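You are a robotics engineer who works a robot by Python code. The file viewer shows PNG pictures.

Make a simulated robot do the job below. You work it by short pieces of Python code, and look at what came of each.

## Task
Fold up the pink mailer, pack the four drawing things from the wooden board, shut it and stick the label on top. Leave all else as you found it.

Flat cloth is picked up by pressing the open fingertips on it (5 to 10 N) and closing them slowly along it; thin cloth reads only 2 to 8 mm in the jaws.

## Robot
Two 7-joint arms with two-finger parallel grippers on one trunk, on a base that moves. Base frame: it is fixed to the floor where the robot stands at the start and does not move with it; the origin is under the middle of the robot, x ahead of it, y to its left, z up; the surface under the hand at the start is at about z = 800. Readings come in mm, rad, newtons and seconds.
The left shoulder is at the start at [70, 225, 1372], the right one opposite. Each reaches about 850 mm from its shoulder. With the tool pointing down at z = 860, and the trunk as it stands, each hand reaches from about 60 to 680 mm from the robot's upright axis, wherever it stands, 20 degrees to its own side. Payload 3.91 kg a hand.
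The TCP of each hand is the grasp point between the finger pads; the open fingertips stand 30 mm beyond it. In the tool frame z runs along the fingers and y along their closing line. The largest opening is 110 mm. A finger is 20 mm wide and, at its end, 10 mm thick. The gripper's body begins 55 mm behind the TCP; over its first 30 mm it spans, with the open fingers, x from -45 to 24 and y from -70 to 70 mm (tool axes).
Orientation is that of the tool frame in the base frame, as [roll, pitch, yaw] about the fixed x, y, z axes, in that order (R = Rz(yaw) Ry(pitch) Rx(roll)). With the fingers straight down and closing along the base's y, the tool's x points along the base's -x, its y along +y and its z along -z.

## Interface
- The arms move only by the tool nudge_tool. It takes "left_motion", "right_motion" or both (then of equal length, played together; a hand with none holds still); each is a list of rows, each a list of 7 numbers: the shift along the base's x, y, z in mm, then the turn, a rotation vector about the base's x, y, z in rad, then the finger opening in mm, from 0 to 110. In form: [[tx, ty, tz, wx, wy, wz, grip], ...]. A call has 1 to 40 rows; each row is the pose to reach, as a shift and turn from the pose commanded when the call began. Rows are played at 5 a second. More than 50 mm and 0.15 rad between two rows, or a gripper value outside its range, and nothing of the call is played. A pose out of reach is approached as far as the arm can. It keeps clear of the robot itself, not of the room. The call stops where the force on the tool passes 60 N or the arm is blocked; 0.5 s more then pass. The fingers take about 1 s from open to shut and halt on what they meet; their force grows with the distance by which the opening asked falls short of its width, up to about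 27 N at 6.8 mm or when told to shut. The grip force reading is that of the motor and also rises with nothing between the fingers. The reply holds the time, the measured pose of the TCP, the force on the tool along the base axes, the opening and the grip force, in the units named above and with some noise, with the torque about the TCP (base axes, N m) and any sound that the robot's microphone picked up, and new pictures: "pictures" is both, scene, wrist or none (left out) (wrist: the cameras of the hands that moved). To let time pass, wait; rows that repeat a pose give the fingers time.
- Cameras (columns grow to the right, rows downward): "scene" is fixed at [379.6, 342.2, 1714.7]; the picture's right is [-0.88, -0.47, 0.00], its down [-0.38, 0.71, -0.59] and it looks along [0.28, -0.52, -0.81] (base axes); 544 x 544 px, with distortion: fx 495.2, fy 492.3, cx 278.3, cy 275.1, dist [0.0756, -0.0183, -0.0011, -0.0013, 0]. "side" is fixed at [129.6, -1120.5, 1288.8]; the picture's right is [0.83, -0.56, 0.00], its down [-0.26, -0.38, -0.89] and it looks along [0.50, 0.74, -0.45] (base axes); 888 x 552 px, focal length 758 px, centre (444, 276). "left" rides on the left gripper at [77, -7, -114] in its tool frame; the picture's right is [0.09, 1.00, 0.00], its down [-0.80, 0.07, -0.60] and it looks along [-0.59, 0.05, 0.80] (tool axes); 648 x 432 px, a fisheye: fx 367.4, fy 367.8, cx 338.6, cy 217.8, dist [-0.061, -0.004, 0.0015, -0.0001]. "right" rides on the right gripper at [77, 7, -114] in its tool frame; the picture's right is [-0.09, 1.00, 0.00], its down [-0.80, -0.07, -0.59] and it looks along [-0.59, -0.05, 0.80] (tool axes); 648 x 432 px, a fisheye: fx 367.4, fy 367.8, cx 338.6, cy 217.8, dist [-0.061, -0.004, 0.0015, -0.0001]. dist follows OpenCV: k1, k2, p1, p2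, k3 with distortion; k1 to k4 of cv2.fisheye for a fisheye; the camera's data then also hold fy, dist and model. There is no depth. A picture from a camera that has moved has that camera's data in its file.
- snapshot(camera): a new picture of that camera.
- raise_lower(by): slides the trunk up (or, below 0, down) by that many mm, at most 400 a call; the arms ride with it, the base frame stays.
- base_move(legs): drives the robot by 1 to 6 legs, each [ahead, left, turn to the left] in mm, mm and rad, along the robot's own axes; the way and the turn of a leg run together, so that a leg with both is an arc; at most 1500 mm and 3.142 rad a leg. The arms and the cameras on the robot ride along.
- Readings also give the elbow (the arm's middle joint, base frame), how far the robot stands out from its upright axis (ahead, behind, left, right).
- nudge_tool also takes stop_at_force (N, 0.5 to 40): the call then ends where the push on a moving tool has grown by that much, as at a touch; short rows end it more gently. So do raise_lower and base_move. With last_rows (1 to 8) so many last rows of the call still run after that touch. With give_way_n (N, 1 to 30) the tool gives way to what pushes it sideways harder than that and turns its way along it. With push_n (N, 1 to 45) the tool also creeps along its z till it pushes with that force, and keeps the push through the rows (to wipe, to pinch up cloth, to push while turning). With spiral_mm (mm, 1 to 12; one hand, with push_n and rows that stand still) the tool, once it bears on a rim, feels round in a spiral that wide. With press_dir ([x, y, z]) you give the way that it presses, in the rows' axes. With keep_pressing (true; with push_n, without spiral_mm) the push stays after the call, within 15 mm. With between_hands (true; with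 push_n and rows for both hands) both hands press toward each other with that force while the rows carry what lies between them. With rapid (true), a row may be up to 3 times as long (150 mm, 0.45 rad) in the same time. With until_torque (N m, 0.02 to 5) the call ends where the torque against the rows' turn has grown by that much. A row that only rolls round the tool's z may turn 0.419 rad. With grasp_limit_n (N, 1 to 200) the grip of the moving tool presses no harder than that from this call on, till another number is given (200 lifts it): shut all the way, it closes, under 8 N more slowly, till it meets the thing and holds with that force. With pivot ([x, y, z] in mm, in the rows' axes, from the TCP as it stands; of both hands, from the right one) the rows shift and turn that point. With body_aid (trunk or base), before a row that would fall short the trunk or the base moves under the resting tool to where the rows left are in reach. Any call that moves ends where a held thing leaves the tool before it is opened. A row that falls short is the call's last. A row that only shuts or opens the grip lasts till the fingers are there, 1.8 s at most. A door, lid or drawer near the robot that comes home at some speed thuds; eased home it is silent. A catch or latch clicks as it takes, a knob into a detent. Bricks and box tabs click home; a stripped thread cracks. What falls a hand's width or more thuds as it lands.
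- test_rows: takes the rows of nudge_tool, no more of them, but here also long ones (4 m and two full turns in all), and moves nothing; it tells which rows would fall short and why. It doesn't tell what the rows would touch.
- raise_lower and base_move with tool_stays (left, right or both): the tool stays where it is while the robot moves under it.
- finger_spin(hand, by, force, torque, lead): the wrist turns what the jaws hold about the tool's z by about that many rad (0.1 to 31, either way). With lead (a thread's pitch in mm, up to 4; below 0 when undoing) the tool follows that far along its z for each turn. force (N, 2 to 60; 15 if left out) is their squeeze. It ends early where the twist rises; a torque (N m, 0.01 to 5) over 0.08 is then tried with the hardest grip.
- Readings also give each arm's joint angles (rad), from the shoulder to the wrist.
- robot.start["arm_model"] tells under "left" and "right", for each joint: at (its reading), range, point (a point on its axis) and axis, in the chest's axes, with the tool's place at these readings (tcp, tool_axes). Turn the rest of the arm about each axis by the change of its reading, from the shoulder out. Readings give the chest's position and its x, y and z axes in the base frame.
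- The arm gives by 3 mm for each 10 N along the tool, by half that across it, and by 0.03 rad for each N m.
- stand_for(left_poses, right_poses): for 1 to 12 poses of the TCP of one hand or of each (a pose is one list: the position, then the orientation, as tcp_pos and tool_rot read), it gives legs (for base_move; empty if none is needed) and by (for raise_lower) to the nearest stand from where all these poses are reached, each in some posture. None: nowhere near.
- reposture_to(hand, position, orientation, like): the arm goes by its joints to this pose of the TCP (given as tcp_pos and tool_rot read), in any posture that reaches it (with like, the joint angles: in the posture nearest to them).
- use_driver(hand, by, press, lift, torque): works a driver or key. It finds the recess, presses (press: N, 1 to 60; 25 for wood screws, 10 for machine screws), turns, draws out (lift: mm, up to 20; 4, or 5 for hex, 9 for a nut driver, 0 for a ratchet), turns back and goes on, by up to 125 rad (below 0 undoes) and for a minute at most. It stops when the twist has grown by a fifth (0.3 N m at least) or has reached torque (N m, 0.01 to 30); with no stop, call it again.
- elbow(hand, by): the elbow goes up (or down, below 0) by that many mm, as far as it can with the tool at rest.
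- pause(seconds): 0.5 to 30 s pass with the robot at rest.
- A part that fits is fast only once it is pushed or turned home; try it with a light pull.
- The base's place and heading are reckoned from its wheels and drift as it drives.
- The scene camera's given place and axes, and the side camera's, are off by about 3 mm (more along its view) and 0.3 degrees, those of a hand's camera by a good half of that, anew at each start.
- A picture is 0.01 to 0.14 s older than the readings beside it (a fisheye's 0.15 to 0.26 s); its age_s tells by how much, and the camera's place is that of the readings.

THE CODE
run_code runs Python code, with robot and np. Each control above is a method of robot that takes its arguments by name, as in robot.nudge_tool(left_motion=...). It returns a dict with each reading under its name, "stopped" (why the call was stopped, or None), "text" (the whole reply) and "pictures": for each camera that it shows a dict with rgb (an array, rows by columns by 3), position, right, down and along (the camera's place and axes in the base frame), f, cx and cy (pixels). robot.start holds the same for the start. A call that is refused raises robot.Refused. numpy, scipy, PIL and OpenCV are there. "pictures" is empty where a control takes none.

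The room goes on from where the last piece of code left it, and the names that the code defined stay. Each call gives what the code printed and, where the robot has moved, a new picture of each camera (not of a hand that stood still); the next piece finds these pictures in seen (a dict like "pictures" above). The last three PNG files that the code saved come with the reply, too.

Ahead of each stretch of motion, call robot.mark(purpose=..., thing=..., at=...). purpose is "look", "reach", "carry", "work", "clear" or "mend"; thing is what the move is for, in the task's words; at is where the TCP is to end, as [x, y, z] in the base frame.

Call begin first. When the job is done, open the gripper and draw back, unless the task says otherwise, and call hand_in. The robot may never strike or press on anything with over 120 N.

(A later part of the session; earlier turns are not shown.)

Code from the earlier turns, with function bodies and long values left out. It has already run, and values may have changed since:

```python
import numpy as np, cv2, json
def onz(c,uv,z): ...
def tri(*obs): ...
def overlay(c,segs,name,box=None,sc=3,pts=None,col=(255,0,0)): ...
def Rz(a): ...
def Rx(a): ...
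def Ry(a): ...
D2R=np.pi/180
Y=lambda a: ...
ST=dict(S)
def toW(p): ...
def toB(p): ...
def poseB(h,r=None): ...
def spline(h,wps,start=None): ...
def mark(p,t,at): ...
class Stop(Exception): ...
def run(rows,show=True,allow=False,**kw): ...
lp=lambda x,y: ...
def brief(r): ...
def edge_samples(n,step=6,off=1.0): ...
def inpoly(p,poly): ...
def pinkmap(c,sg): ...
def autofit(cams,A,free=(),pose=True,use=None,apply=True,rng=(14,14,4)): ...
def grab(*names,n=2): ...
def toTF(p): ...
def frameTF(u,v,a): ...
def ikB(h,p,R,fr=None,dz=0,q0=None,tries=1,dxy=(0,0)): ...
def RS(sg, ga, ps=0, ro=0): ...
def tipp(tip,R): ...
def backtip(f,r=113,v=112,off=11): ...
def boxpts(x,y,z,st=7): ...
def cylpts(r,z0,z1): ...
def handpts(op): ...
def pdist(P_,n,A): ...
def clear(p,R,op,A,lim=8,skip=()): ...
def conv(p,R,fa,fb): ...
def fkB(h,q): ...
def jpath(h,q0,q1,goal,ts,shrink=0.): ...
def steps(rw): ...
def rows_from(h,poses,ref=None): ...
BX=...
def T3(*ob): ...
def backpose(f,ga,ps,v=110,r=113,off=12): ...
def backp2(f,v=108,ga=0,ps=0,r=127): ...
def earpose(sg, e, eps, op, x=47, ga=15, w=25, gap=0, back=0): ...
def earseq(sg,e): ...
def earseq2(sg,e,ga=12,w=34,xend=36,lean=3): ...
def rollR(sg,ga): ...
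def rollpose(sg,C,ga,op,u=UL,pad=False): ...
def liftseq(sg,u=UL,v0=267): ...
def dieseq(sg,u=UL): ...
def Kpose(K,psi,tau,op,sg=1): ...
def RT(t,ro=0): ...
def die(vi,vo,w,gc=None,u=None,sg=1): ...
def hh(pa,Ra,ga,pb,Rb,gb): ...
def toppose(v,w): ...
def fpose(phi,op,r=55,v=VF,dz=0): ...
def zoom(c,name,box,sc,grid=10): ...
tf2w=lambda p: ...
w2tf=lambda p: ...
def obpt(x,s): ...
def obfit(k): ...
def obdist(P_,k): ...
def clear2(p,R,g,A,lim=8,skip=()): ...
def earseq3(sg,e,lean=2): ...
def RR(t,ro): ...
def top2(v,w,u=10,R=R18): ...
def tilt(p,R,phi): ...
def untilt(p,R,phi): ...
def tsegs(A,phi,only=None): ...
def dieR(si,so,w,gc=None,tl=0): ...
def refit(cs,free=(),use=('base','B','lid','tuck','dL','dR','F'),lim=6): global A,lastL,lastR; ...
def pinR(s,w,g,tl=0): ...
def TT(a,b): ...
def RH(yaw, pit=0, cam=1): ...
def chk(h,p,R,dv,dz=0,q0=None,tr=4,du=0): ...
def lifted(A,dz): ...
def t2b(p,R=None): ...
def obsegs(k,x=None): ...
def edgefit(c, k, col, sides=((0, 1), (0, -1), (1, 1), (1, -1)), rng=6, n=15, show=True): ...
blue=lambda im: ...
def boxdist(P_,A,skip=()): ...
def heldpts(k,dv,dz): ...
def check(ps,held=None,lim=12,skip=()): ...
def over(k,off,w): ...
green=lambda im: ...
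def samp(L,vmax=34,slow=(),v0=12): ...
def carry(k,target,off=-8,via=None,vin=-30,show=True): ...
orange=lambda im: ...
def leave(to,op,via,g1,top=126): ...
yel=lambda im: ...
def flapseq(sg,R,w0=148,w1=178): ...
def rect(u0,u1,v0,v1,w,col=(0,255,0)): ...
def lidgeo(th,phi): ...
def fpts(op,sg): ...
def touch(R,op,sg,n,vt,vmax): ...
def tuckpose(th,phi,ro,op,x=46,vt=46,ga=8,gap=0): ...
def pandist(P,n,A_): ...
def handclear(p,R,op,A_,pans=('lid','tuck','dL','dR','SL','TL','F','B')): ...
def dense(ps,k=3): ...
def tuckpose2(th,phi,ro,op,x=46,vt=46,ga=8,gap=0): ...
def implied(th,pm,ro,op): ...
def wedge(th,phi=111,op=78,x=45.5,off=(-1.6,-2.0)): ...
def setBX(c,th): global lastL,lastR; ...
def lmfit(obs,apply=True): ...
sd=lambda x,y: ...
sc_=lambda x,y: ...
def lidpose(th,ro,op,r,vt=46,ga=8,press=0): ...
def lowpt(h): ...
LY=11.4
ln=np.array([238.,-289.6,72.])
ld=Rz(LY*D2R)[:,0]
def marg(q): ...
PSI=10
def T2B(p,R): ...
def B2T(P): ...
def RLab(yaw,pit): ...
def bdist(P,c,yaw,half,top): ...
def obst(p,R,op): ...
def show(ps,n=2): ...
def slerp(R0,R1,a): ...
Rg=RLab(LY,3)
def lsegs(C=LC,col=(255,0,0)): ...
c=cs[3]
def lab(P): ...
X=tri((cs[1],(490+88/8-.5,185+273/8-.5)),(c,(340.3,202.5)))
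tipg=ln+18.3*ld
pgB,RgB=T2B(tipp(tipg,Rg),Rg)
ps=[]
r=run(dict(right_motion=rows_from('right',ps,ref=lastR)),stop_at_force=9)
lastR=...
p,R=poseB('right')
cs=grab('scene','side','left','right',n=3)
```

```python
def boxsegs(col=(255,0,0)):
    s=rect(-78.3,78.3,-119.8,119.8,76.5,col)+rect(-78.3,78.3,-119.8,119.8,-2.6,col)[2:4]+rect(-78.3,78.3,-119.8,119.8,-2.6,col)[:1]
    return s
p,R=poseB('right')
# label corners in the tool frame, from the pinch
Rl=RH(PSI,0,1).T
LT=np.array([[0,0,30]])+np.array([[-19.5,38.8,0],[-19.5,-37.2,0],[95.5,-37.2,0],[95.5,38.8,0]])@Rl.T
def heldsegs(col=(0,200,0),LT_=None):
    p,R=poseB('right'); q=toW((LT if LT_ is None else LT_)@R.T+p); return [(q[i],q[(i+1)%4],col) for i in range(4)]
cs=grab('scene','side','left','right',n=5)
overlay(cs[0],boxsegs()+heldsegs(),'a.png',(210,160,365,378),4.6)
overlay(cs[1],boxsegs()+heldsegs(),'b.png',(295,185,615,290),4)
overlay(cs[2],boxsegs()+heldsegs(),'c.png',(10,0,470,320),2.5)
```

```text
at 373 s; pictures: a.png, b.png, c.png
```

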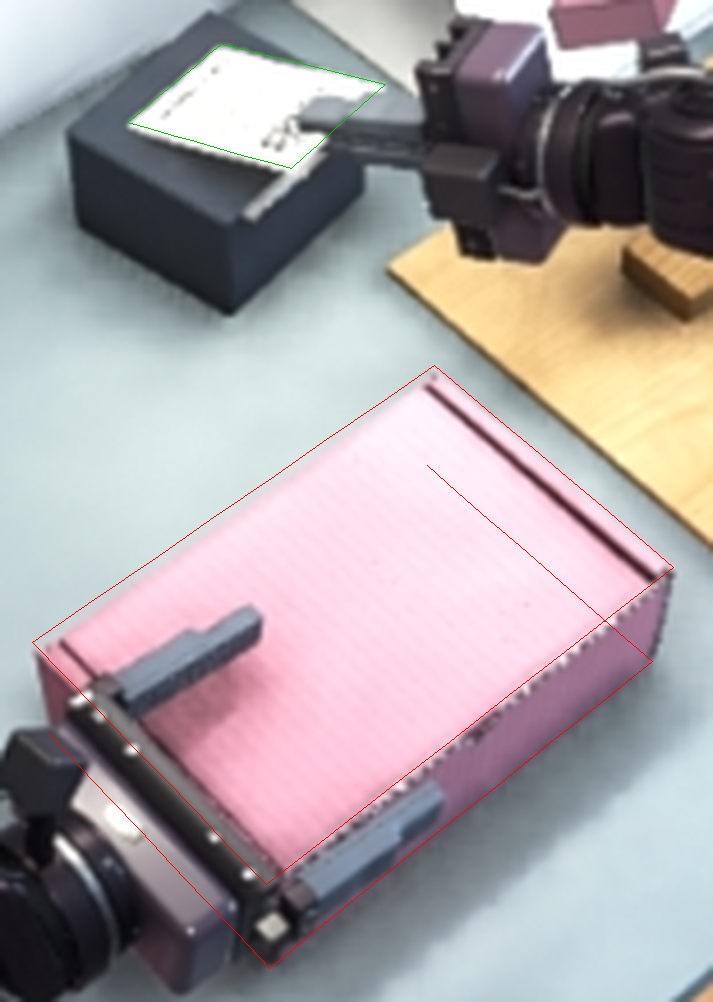

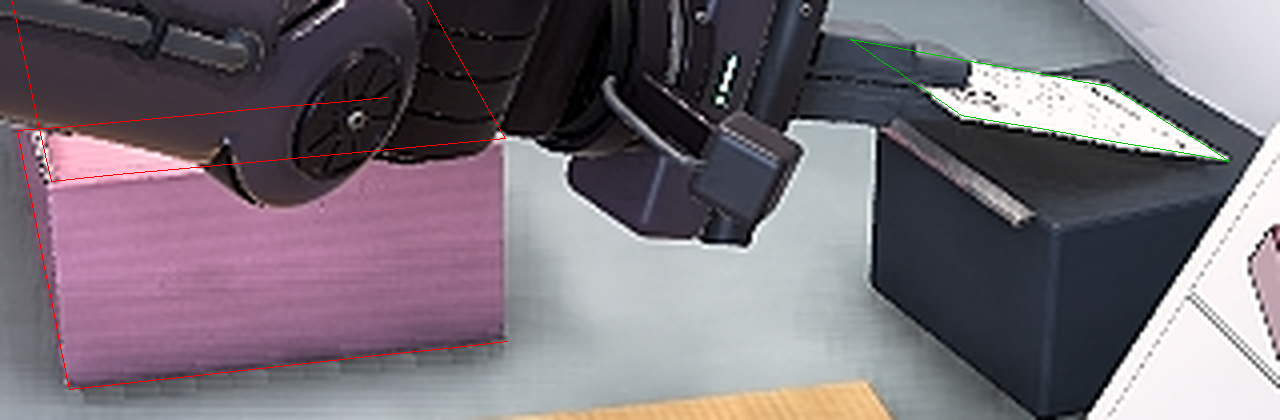

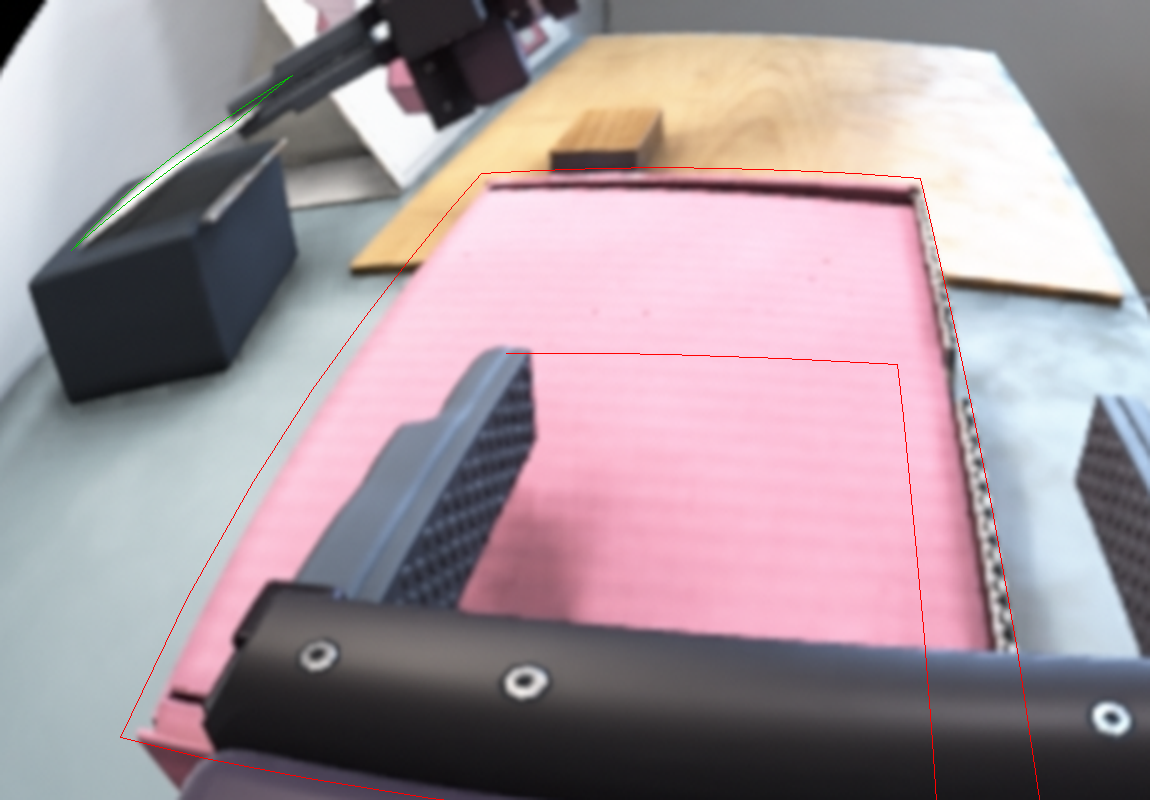

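```python
from scipy.spatial import cKDTree
setBX(toW([-1.3,0,0])[:2],BX['th']-0.2*D2R)
lastR=(*poseB('right'),0); lastL=(*poseB('left'),102)
def RP(pit,yaw=0,roll=0): return Rz(yaw*D2R)@Ry(pit*D2R)@Rx(roll*D2R)@RH(PSI,0,1)
farT=LT[2:].mean(0)
def labpose(far,pit,yaw=0,roll=0): R=RP(pit,yaw,roll); return np.array(far,float)-R@farT,R
ph,Rh=labpose((57.5,-19,91),10)
print(ph)
p0,R0=lastR[:2]
f,L=spline('right',[(p0+[-3,1,15],slerp(R0,Rh,.08),0),(p0+[-50,18,33],slerp(R0,Rh,.3),0),((30,-85,146),slerp(R0,Rh,.7),0),((-45,-38,135),slerp(R0,Rh,.95),0),(ph,Rh,0)],start=(p0,R0))
psR=[f(t) for t in samp(L,32,v0=6)]
while len(psR)<20: break
RV=Y(180)
p1,R1=lastL[:2]
fL,LL_=spline('left',[(p1+[6,4,32],slerp(R1,RV,.1),90),((5,62,172),slerp(R1,RV,.5),62),((45,30,180),slerp(R1,RV,.88),46),((56,8,172),RV,44)],start=(p1,R1))
tl=samp(LL_,40,v0=14); print(len(psR),len(tl))
n=max(len(psR),len(tl)); tr=np.interp(np.linspace(0,1,n+1)[1:],np.linspace(0,1,len(psR)+1),np.r_[0,samp(L,32,v0=6)]); tl=np.interp(np.linspace(0,1,n+1)[1:],np.linspace(0,1,len(tl)+1),np.r_[0,tl])
psR=[f(t) for t in tr]; psL=[fL(t) for t in tl]
LG=np.array([LT[0]+(LT[1]-LT[0])*a+(LT[3]-LT[0])*b for a in np.linspace(0,1,8) for b in np.linspace(0,1,12)])
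def allpts(p,R,g): return np.vstack(list(handpts(g).values()))@R.T+p
for i,(a,b) in enumerate(zip(psR,psL)):
    cr=obst(*a); cl=obst(*b); kr=min(cr,key=cr.get); kl=min(cl,key=cl.get); Lp=LG@a[1].T+a[0]
    d=cKDTree(allpts(*b)).query(np.vstack([allpts(*a),Lp]))[0].min()
    print(i,a[0].round(0),kr,round(cr[kr]),'label low',Lp[:,2].min().round(0),'|',b[0].round(0),kl,round(cl[kl]),'hands',round(d))
rr=rows_from('right',psR,ref=lastR); rl=rows_from('left',psL,ref=lastL)
print(np.linalg.norm(np.diff(np.array(rl)[:,3:6],axis=0),axis=1).max(),robot.test_rows(left_motion=rl,right_motion=rr)['text'])
e,q,P_=ikB('left',psL[-1][0],RV); print(e,np.round(q,2),P_.round(0))
```

```text
[-65.64 -25.01 112.71]
14 18
0 [ 198. -178.  116.] ('f+', 'disp') 26 label low 78.0 | [-40.  76. 107.] ('f-', 'box') 15 hands 228
1 [ 196. -177.  126.] ('f+', 'disp') 36 label low 89.0 | [-38.  78. 121.] ('f-', 'box') 26 hands 229
2 [ 185. -174.  135.] ('f+', 'disp') 47 label low 98.0 | [-34.  79. 134.] ('f-', 'box') 34 hands 225
3 [ 163. -166.  142.] ('body', 'box') 53 label low 108.0 | [-28.  78. 144.] ('f-', 'box') 39 hands 211
4 [ 139. -156.  144.] ('body', 'box') 44 label low 111.0 | [-22.  75. 153.] ('f-', 'box') 44 hands 188
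5 [ 118. -144.  145.] ('body', 'box') 36 label low 113.0 | [-15.  72. 160.] ('f-', 'box') 48 hands 161
6 [  97. -131.  145.] ('body', 'box') 31 label low 115.0 | [ -7.  69. 166.] ('f-', 'box') 51 hands 133
7 [  76. -116.  146.] ('body', 'box') 30 label low 116.0 | [ -0.  65. 170.] ('f-', 'box') 54 hands 105
8 [  55. -102.  146.] ('body', 'box') 29 label low 118.0 | [  7.  61. 173.] ('f-', 'box') 55 hands 84
9 [ 34. -88. 146.] ('body', 'box') 28 label low 119.0 | [ 14.  57. 175.] ('f-', 'box') 57 hands 66
10 [ 13. -74. 145.] ('body', 'box') 27 label low 119.0 | [ 21.  52. 177.] ('f-', 'box') 59 hands 41
11 [ -9. -61. 143.] ('body', 'box') 24 label low 118.0 | [ 28.  47. 178.] ('f-', 'box') 62 hands 29
12 [-30. -47. 139.] ('body', 'box') 22 label low 116.0 | [ 35.  41. 179.] ('f-', 'box') 64 hands 26
13 [-49. -36. 133.] ('body', 'box') 31 label low 111.0 | [ 41.  34. 180.] ('f-', 'box') 67 hands 34
14 [-57. -30. 125.] ('f+', 'box') 32 label low 103.0 | [ 48.  26. 179.] ('f-', 'box') 68 hands 43
15 [-62. -27. 118.] ('f+', 'box') 25 label low 96.0 | [ 53.  15. 175.] ('f-', 'box') 67 hands 46
16 [-65. -26. 114.] ('f+', 'box') 21 label low 92.0 | [ 55.  11. 173.] ('f-', 'box') 66 hands 48
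17 [-66. -25. 113.] ('f+', 'box') 20 label low 91.0 | [ 56.   8. 172.] ('f+', 'box') 65 hands 48
0.13333333333333355 every row is in reach
1.1221361950793867e-05 [ 1.86  0.16 -2.01  1.18 -1.31  0.41 -0.55] [[-449.  105.  415.]
 [-448.  175.  415.]
 [-363.  188.  440.]
 [-159.  202.  491.]
 [  27.   -8.  433.]
 [  52.    8.  364.]
 [  52.    8.  309.]]
at 373 s; pictures: scene, side
```

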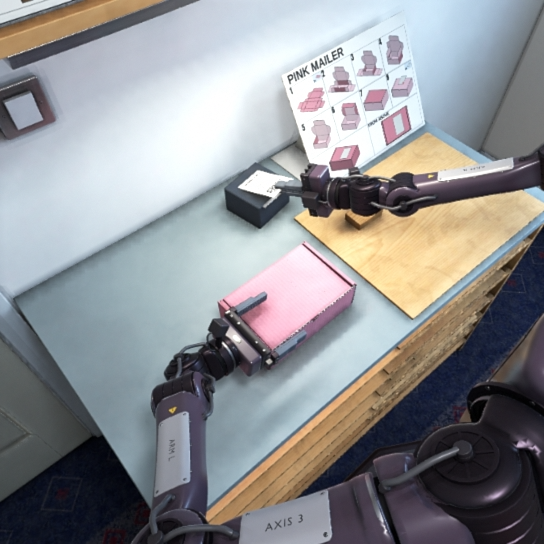

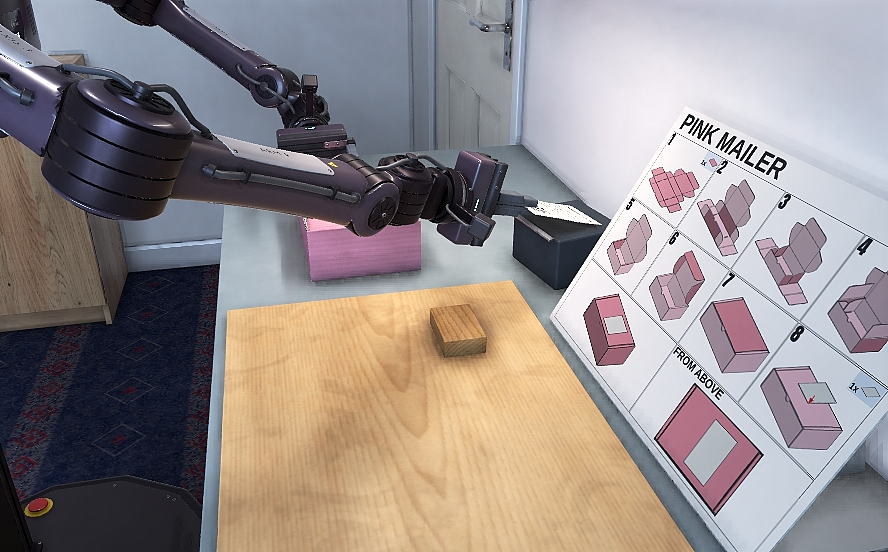

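```python
ext=[((50,-10,140),RV,44),((46,-19,108),RV,44),((20,-19,105),RV,44),((-15,-19,104),RV,44),((-47,-19,103),RV,44),((-47,-19,130),RV,44)]
print(robot.test_rows(left_motion=rows_from('left',psL+[(np.array(p,float),R,g) for p,R,g in ext],ref=lastL))['text'])
for p,R,g in ext:
    e,q,P_=ikB('left',p,RV); print(round(e,2),np.round(q,2),P_[3].round(0))
pe,Re=labpose((57.5,-19,75.5),10)
print(robot.test_rows(right_motion=rows_from('right',psR+[(pe,Re,0),(pe-40*Re[:,2],Re,8),(pe-70*Re[:,2]+[0,0,15],Re,8)],ref=lastR))['text'])
```

```text
every row is in reach
0.0 [ 1.77  0.13 -1.98  1.15 -1.3   0.33 -0.53] [-152.  192.  467.]
0.0 [ 1.68  0.11 -1.93  1.12 -1.3   0.25 -0.54] [-149.  187.  441.]
0.0 [ 1.7   0.17 -1.94  1.27 -1.28  0.22 -0.45] [-150.  204.  446.]
0.0 [ 1.73  0.23 -1.94  1.46 -1.25  0.19 -0.33] [-153.  221.  453.]
0.0 [ 1.74  0.27 -1.94  1.61 -1.24  0.15 -0.23] [-156.  233.  458.]
0.0 [ 1.83  0.27 -1.96  1.64 -1.24  0.22 -0.2 ] [-161.  234.  481.]
every row is in reach
at 373 s; pictures: scene, side
```

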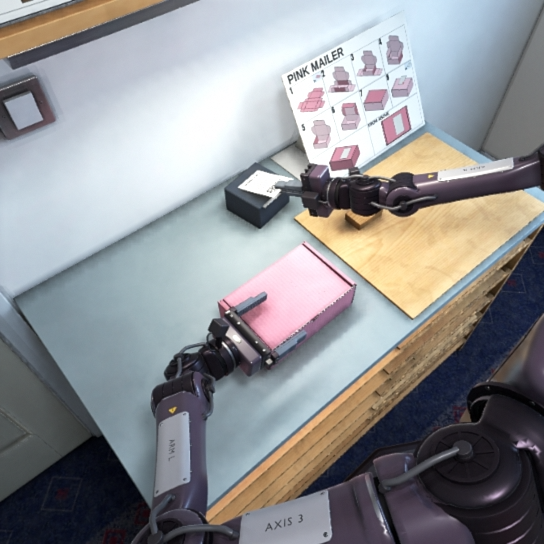

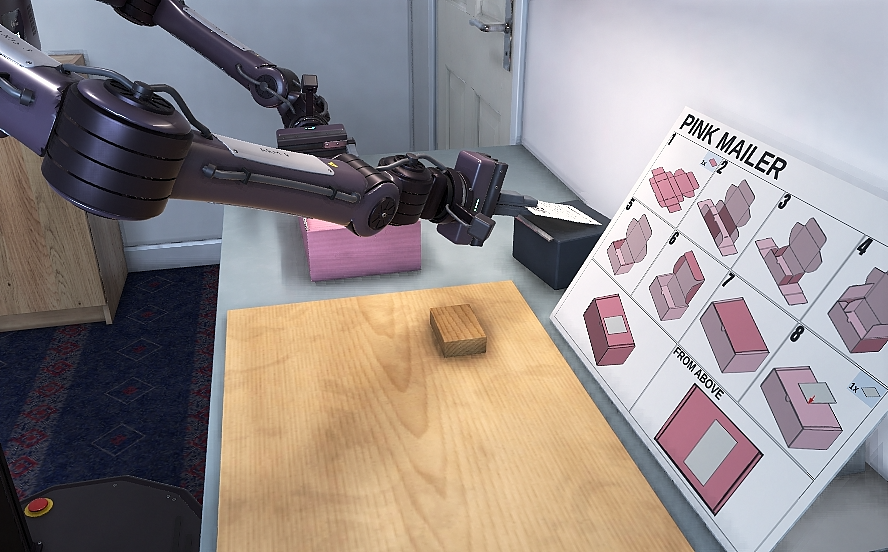

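```python
mark('carry','label',psR[-1][0])
r=run(dict(left_motion=rl,right_motion=rr))
lastR=(*poseB('right'),0); lastL=(*poseB('left'),44)
cs=grab('scene','side','left','right',n=3)
p,R=poseB('right'); print((LT@R.T+p).round(1))
tg=rect(-57.5,57.5,-57,19,74.5,(0,0,255))
overlay(cs[3],boxsegs()+heldsegs()+tg,'a.png',(160,0,520,300),3)
overlay(cs[1],boxsegs()+heldsegs()+tg,'b.png',(260,130,440,290),5.5)
overlay(cs[2],boxsegs()+heldsegs()+tg,'c.png',(120,0,560,280),2.6)
```

```text
t 376.6 stopped: None
  left p [ 56.8   8.4 172.9] zyx [179.7   0.3   0.1] F [ 0.1 -0.7  0.4]  T [-0.01 -0.04  0.  ] op 45.0 g 0.0 q [ 1.78  0.18 -1.87  1.12 -1.43  0.3  -0.63]
  right p [-66.1 -24.5 113.1] zyx [135.7 -75.8  46.7] F [ 0.2 -0.2 -0.4]  T [-0.04  0.02  0.01] op 0.0 g 27.0 q [ 0.55  0.34 -1.71  1.84  1.42 -0.64 -1.34]
  | stops so far: 2, the hardest at 89 N
[[-56.4  19.6 111.5]
 [-56.  -56.4 111.2]
 [ 57.3 -55.8  91.5]
 [ 56.9  20.2  91.8]]
at 377 s; pictures: scene, right, left, side, a.png, b.png, c.png
```

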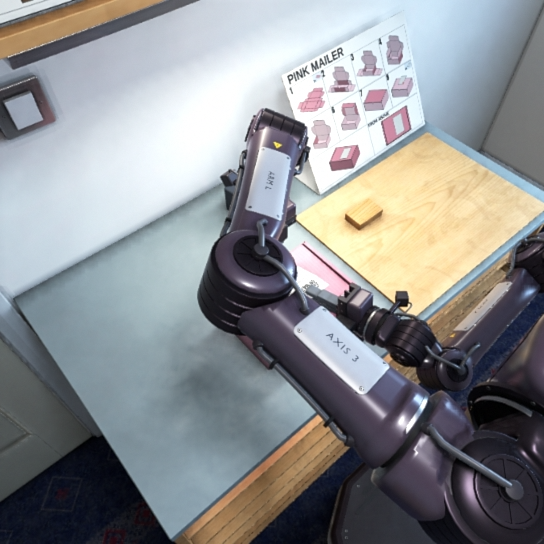

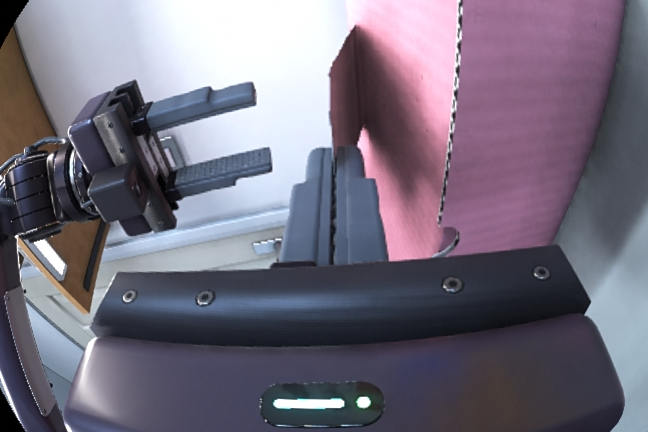

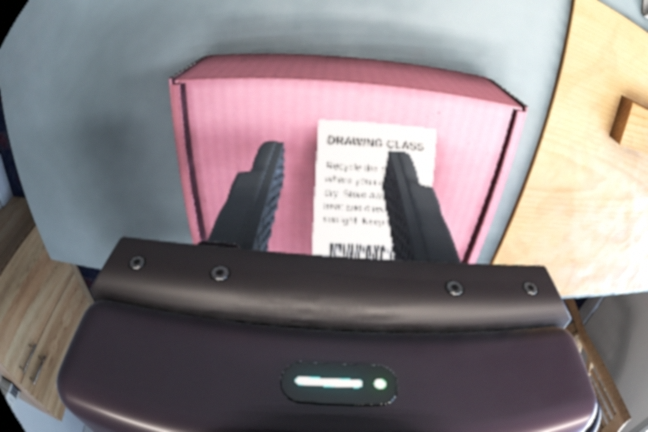

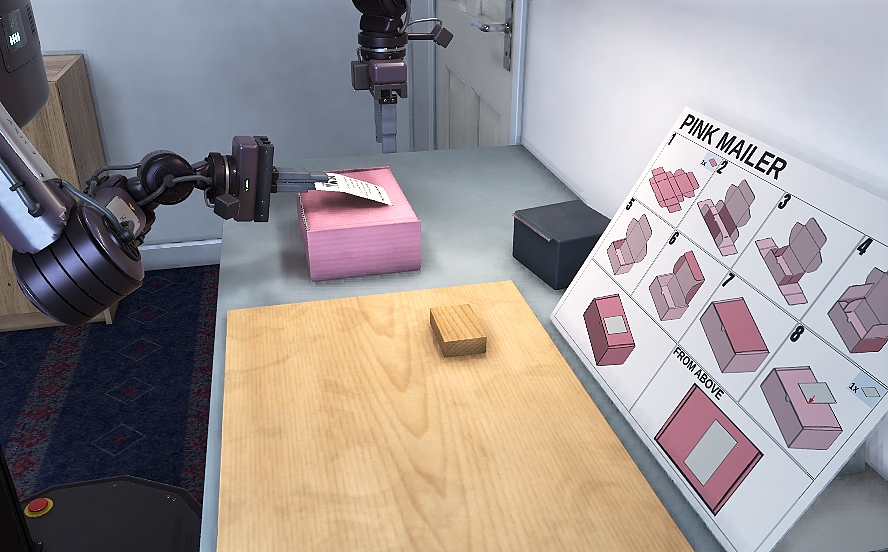

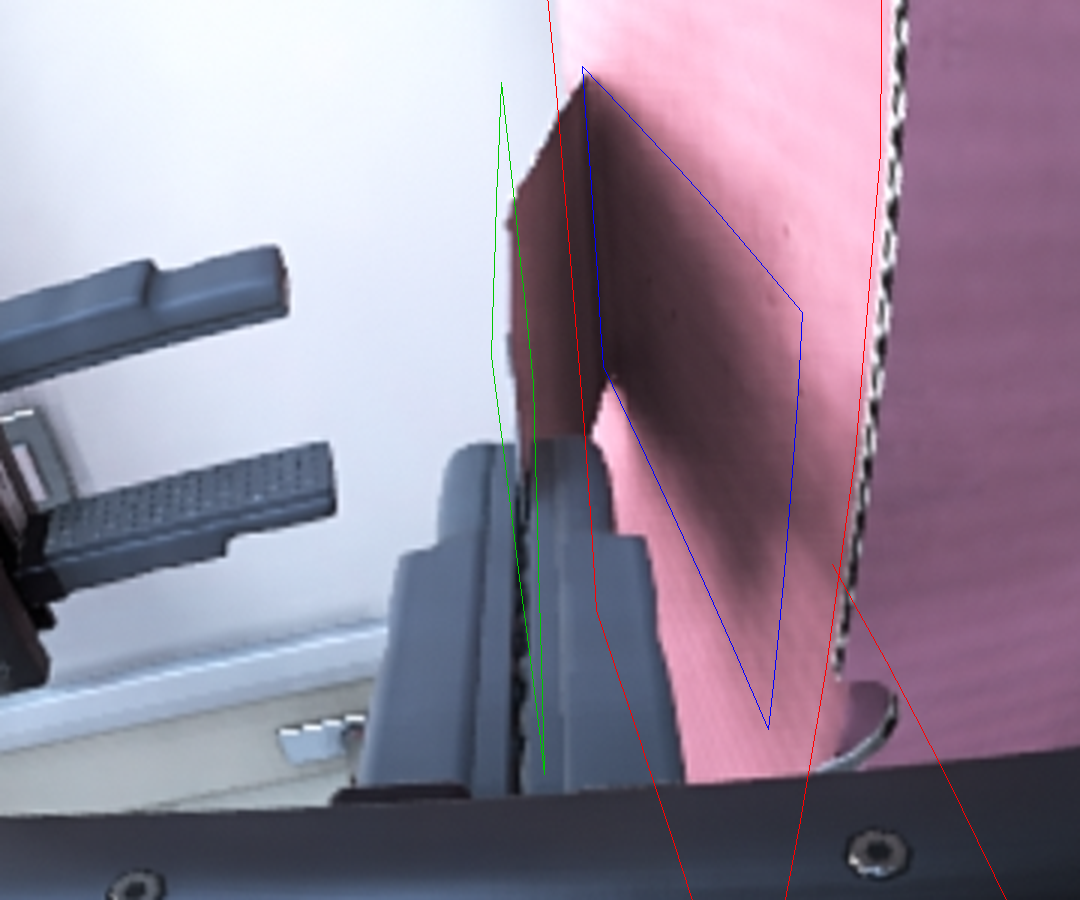

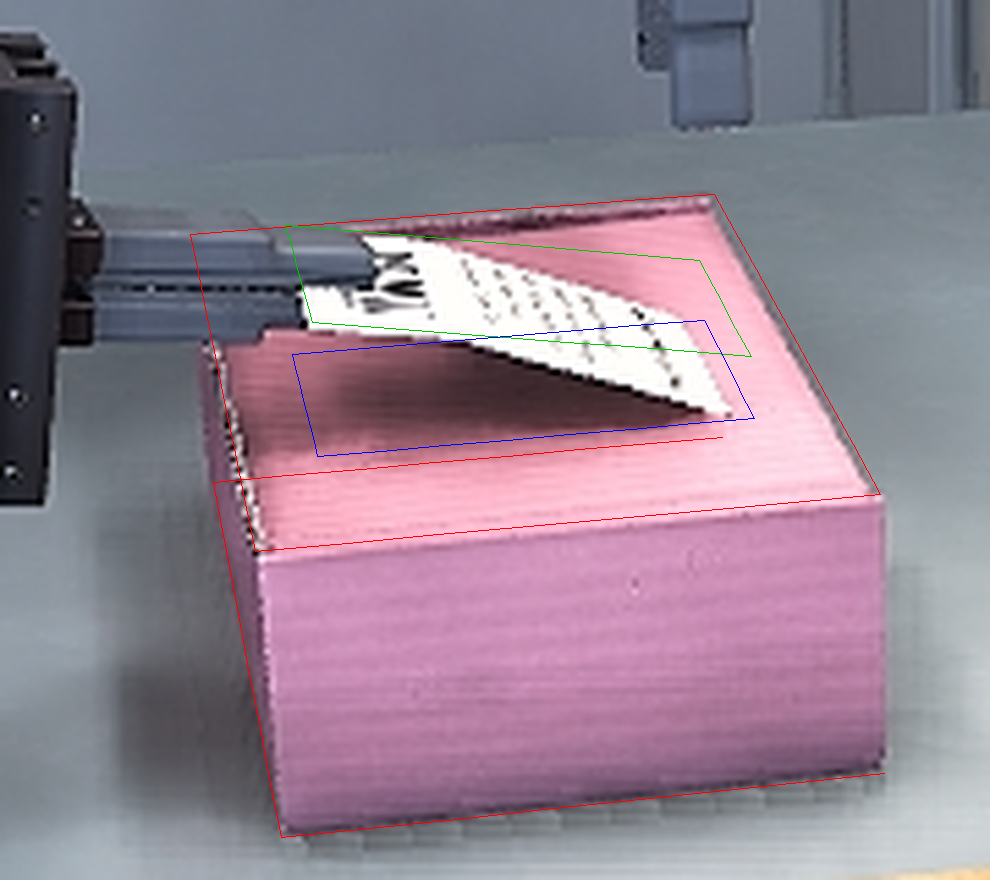

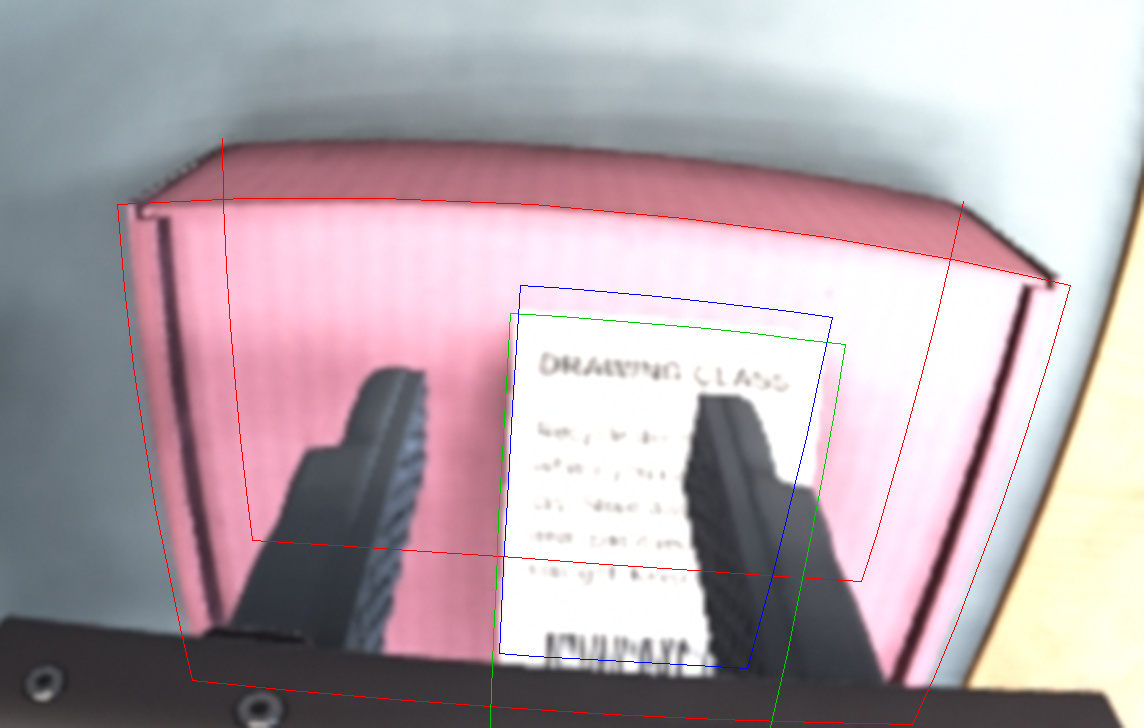

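```python
cs=grab('scene','side','left','right',n=5)
overlay(cs[1],[],'a.png',(300,160,410,220),10)
overlay(cs[3],[],'b.png',(310,10,410,170),6)
g=cs[2]['rgb'].astype(float); print(g[140,380],g[100,380])
overlay(cs[2],[],'c.png',(290,90,470,270),5.5)
```

```text
[221. 216. 213.] [255. 236. 251.]
at 377 s; pictures: a.png, b.png, c.png
```

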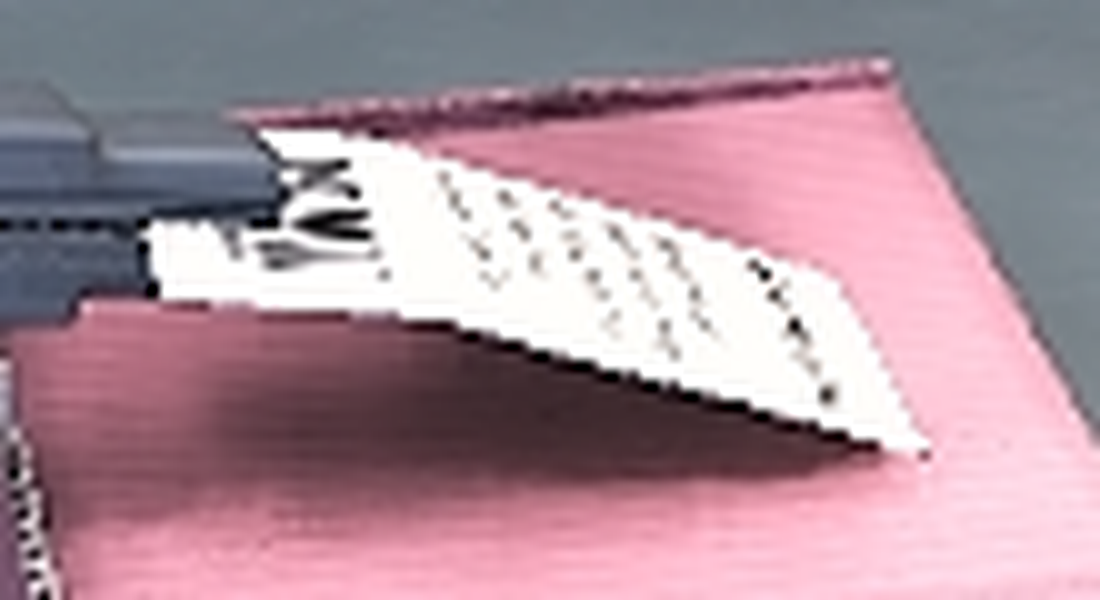

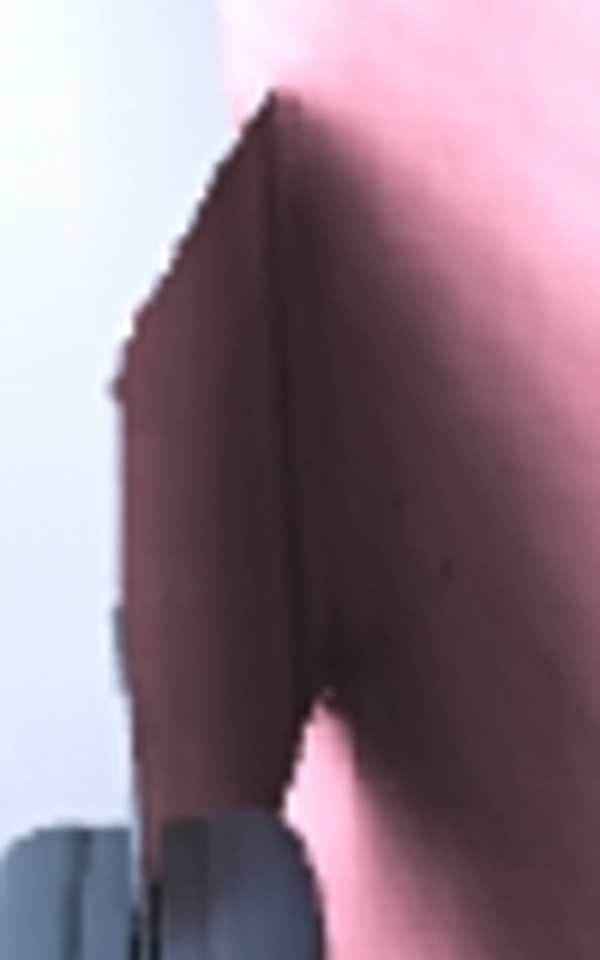

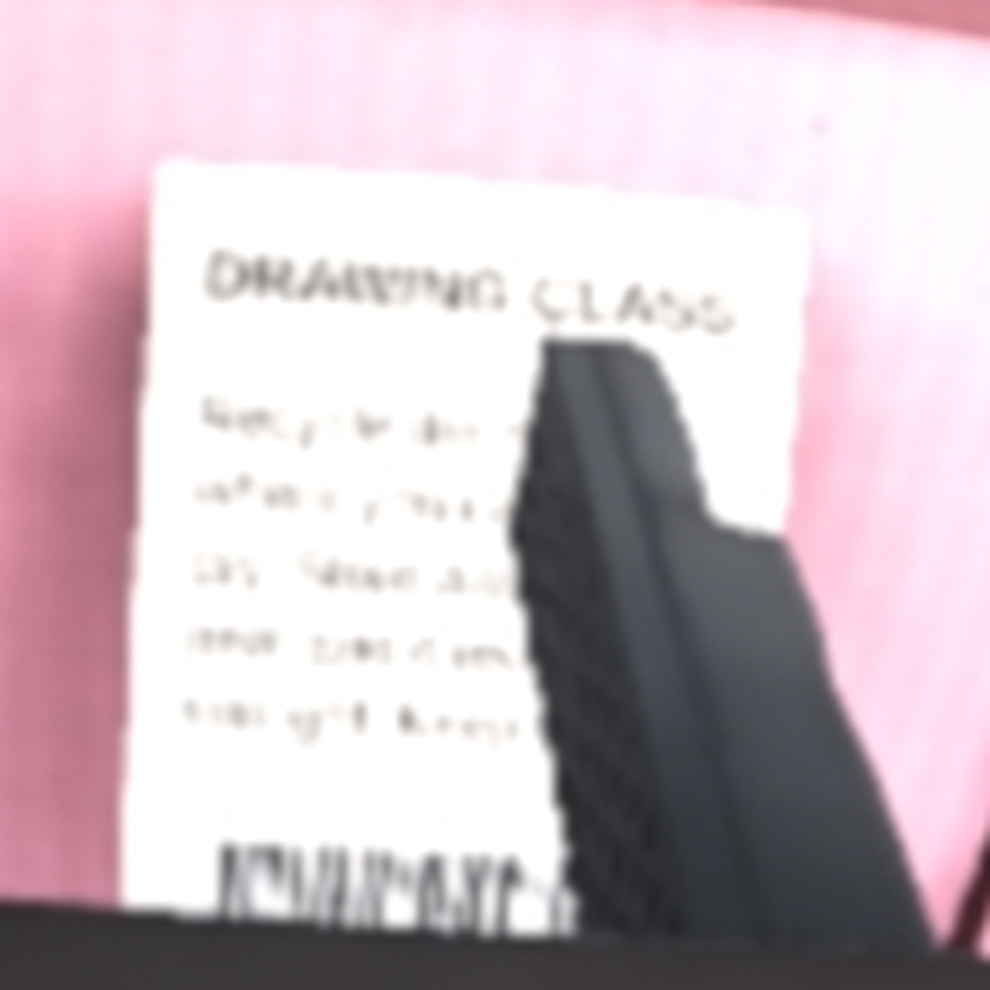

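```python
S_=lambda x,y:(cs[1],(300+x/10-.5,160+y/10-.5)); R_=lambda x,y:(cs[3],(310+x/6-.5,10+y/6-.5)); L_=lambda x,y:(cs[2],(290+x/5.5-.5,90+y/5.5-.5))
for nm,o in (('far right',[S_(933,452),R_(275,90),L_(812,212)]),('far left',[S_(825,268),L_(160,158)]),('kink right',[S_(425,318),R_(122,340)]),('near right',[S_(158,298),R_(115,620)])):
    X,e=tri(*o); print(nm,toB(X).round(1),np.round(e,1))
    if len(o)==3:
        for a,b in ((0,1),(0,2),(1,2)): print('   ',toB(tri(o[a],o[b])[0]).round(1))
print(robot.start['text'][:0])
```

```text
far right [ 52.5 -56.1  75.2] [0.9 0.7 0.5]
    [ 51.9 -56.4  75.4]
    [ 52.6 -55.7  75.7]
    [ 52.8 -56.3  74.5]
far left [50.5 19.6 76.6] [1.7 1.7]
kink right [-20.8 -60.1 103.5] [1.1 1.1]
near right [-57.8 -58.9 109.9] [0.5 0.5]
at 377 s; pictures: none, as the robot has not moved
```

```python
aR=[.2,.55,.85,1,1,1,1]
dR_=np.array([-3.0,0,-16.2])
psR=[(lastR[0]+dR_*[a**.7,1,a],lastR[1],0) for a in aR]
pLp=np.array([42,-18.2,112.5])
fL,LL_=spline('left',[((46,-12,140),RV,44),(pLp,RV,44)],start=lastL[:2])
psL=[fL(t) for t in (.08,.26,.5,.72,.88,.97,1)]
rr=rows_from('right',psR,ref=lastR); rl=rows_from('left',psL,ref=lastL)
print(robot.test_rows(left_motion=rl,right_motion=rr)['text'])
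print(obst(*psR[-1])['f+','box'])
mark('carry','label',psR[-1][0])
r=run(dict(left_motion=rl,right_motion=rr))
lastR=psR[-1]; lastL=psL[-1]
cs=grab('scene','side','left','right',n=3)
p,R=poseB('right'); print((LT@R.T+p).round(1))
overlay(cs[3],heldsegs()+tg,'a.png',(160,0,520,300),3)
overlay(cs[1],[],'b.png',(260,130,440,290),5.5)
overlay(cs[2],boxsegs()+heldsegs()+tg,'c.png',(60,0,600,300),2.1)
```

```text
every row is in reach
3.9071754944387607
t 378.3 stopped: None
  left p [ 42.1 -17.3 112.6] zyx [179.7   0.   -0.1] F [-0.1 -0.7  0.1]  T [ 0.02  0.01 -0.04] op 45.0 g 0.1 q [ 1.77  0.11 -2.06  1.19 -1.2   0.35 -0.47]
  right p [-68.3 -24.9  96.7] zyx [135.7 -75.8  46.7] F [0.4 0.  0.5]  T [-0.02  0.02  0.02] op 0.0 g 26.5 q [ 0.42  0.35 -1.61  1.82  1.32 -0.55 -1.33]
  | stops so far: 2, the hardest at 89 N
[[-58.6  19.2  95.1]
 [-58.2 -56.8  94.8]
 [ 55.1 -56.2  75.1]
 [ 54.7  19.8  75.4]]
at 378 s; pictures: scene, right, left, side, a.png, b.png, c.png
```

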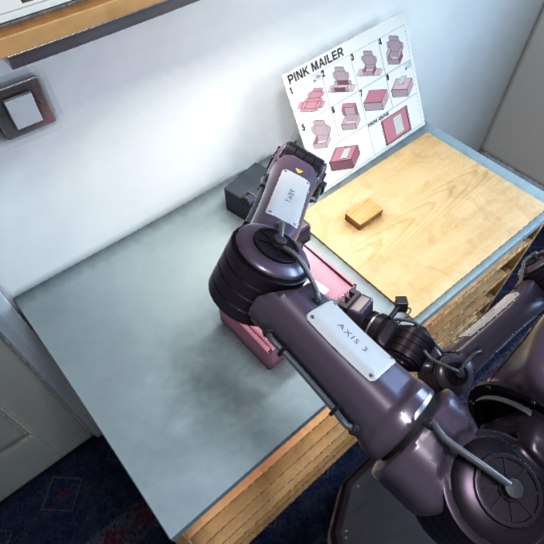

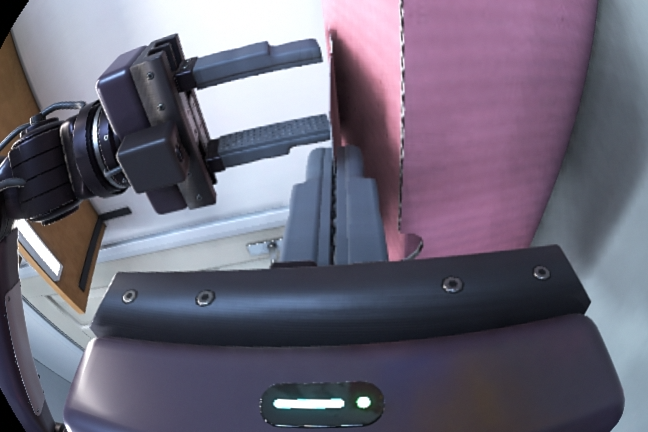

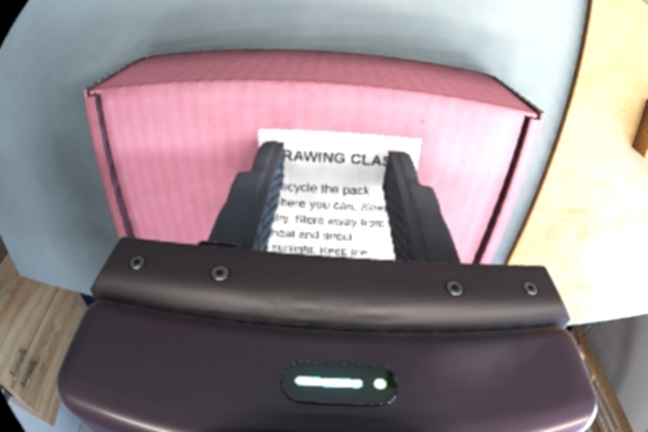

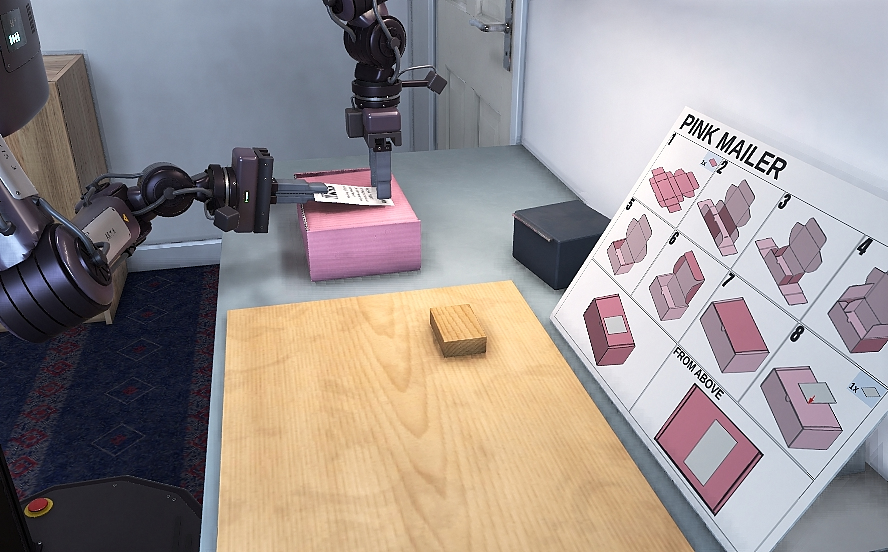

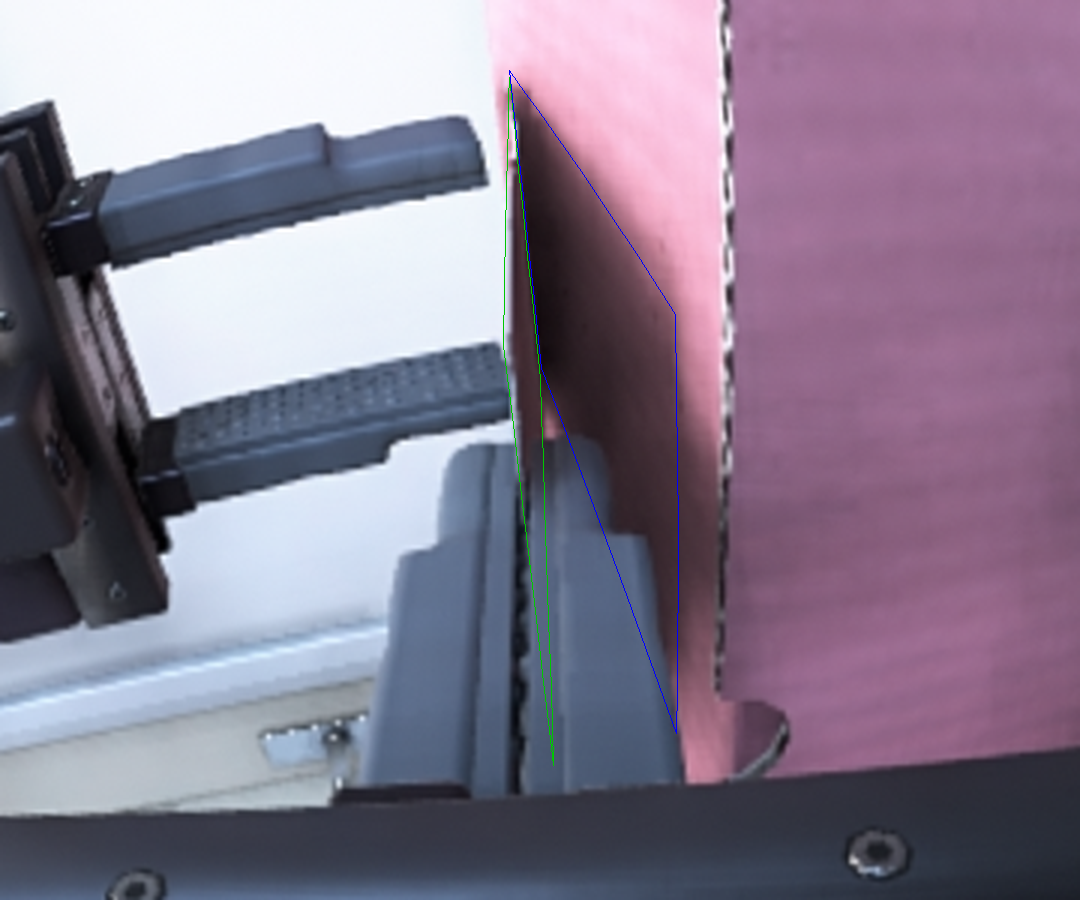

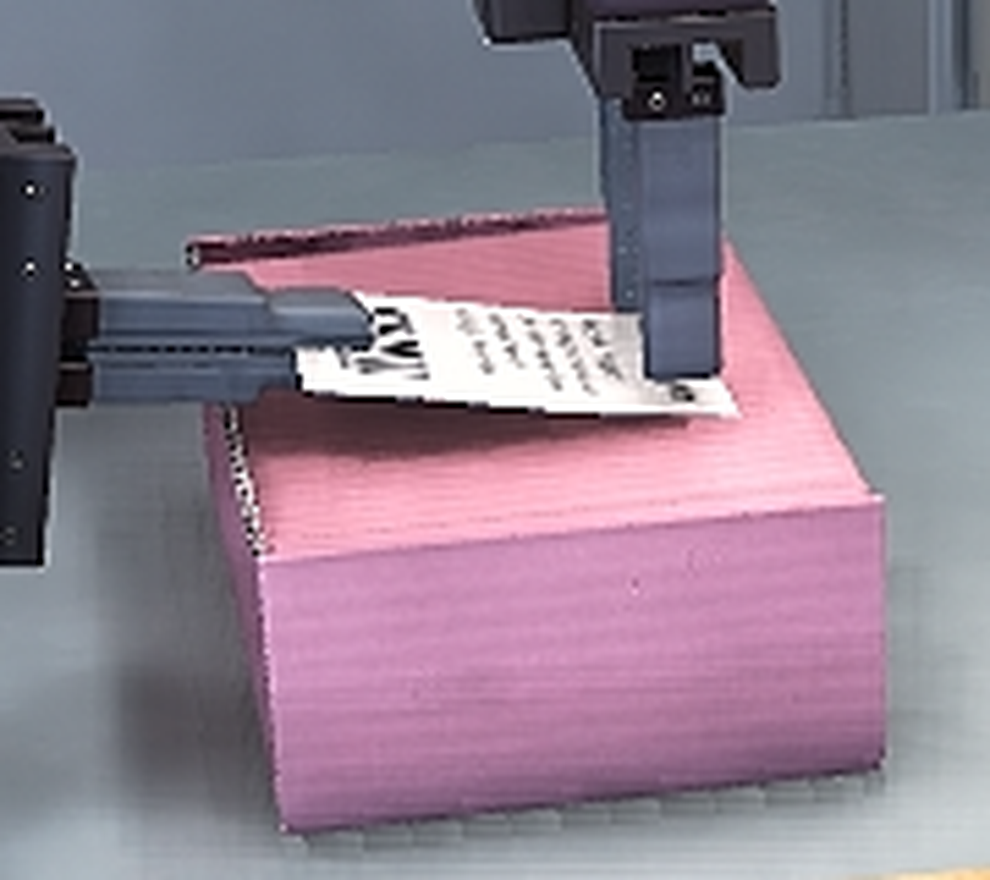

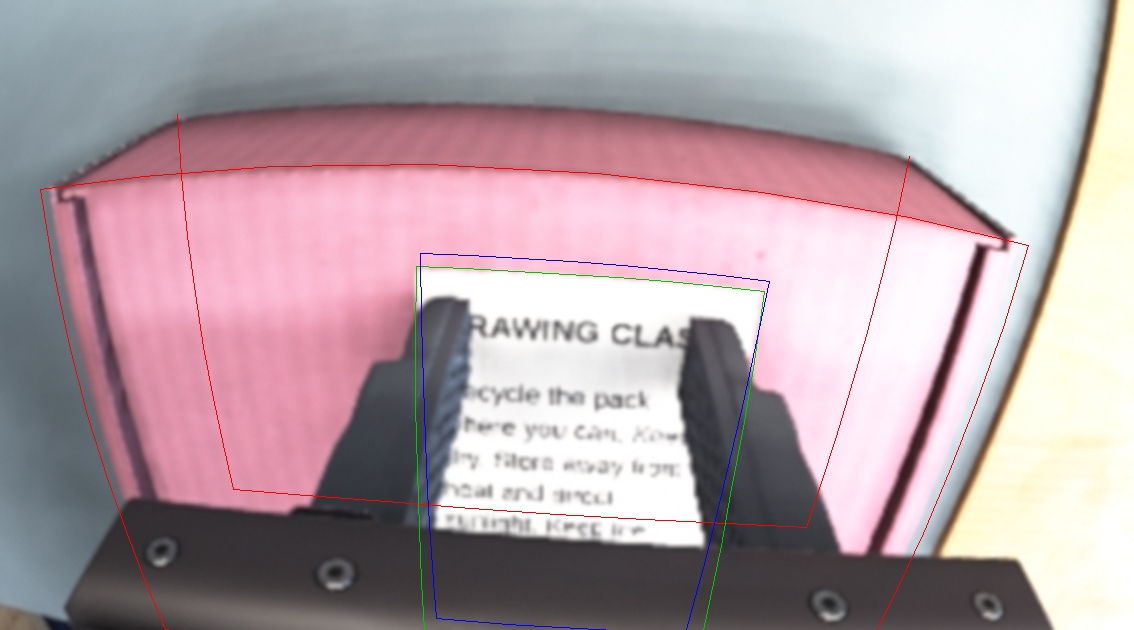

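```python
pl=[(lastL[0]+[0,0,-d],RV,44) for d in (2.5,4.5,4.5,4.5,4.5)]
mark('work','label',lastL[0]+[0,0,-8])
r=run(dict(left_motion=rows_from('left',pl,ref=lastL)),push_n=6,keep_pressing=True)
cs=grab('scene','side','left','right',n=3)
overlay(cs[3],[],'a.png',(160,0,520,300),3)
overlay(cs[1],[],'b.png',(260,130,440,290),5.5)
overlay(cs[2],boxsegs()+tg,'c.png',(60,0,600,300),2.1)
```

```text
t 379.5 stopped: None
  left p [ 41.1 -18.1 106.5] zyx [179.7   0.   -0.1] F [-2.9 -0.9  6.8] Fm [-1.92 -0.35  7.1 ] T [0.09 0.04 0.06] op 44.9 g 0.0 q [ 1.75  0.1  -2.06  1.18 -1.19  0.34 -0.47]
  right p [-68.  -24.9  96.6] zyx [135.5 -76.   46.3] F [ 1.5  0.8 -0.2] Fm [ 1.79  0.63 -0.64] T [-0.13  0.01 -0.04] op 0.0 g 27.3 q [ 0.42  0.34 -1.61  1.81  1.32 -0.55 -1.33]
  | stops so far: 2, the hardest at 89 N
at 380 s; pictures: scene, left, side, a.png, b.png, c.png
```

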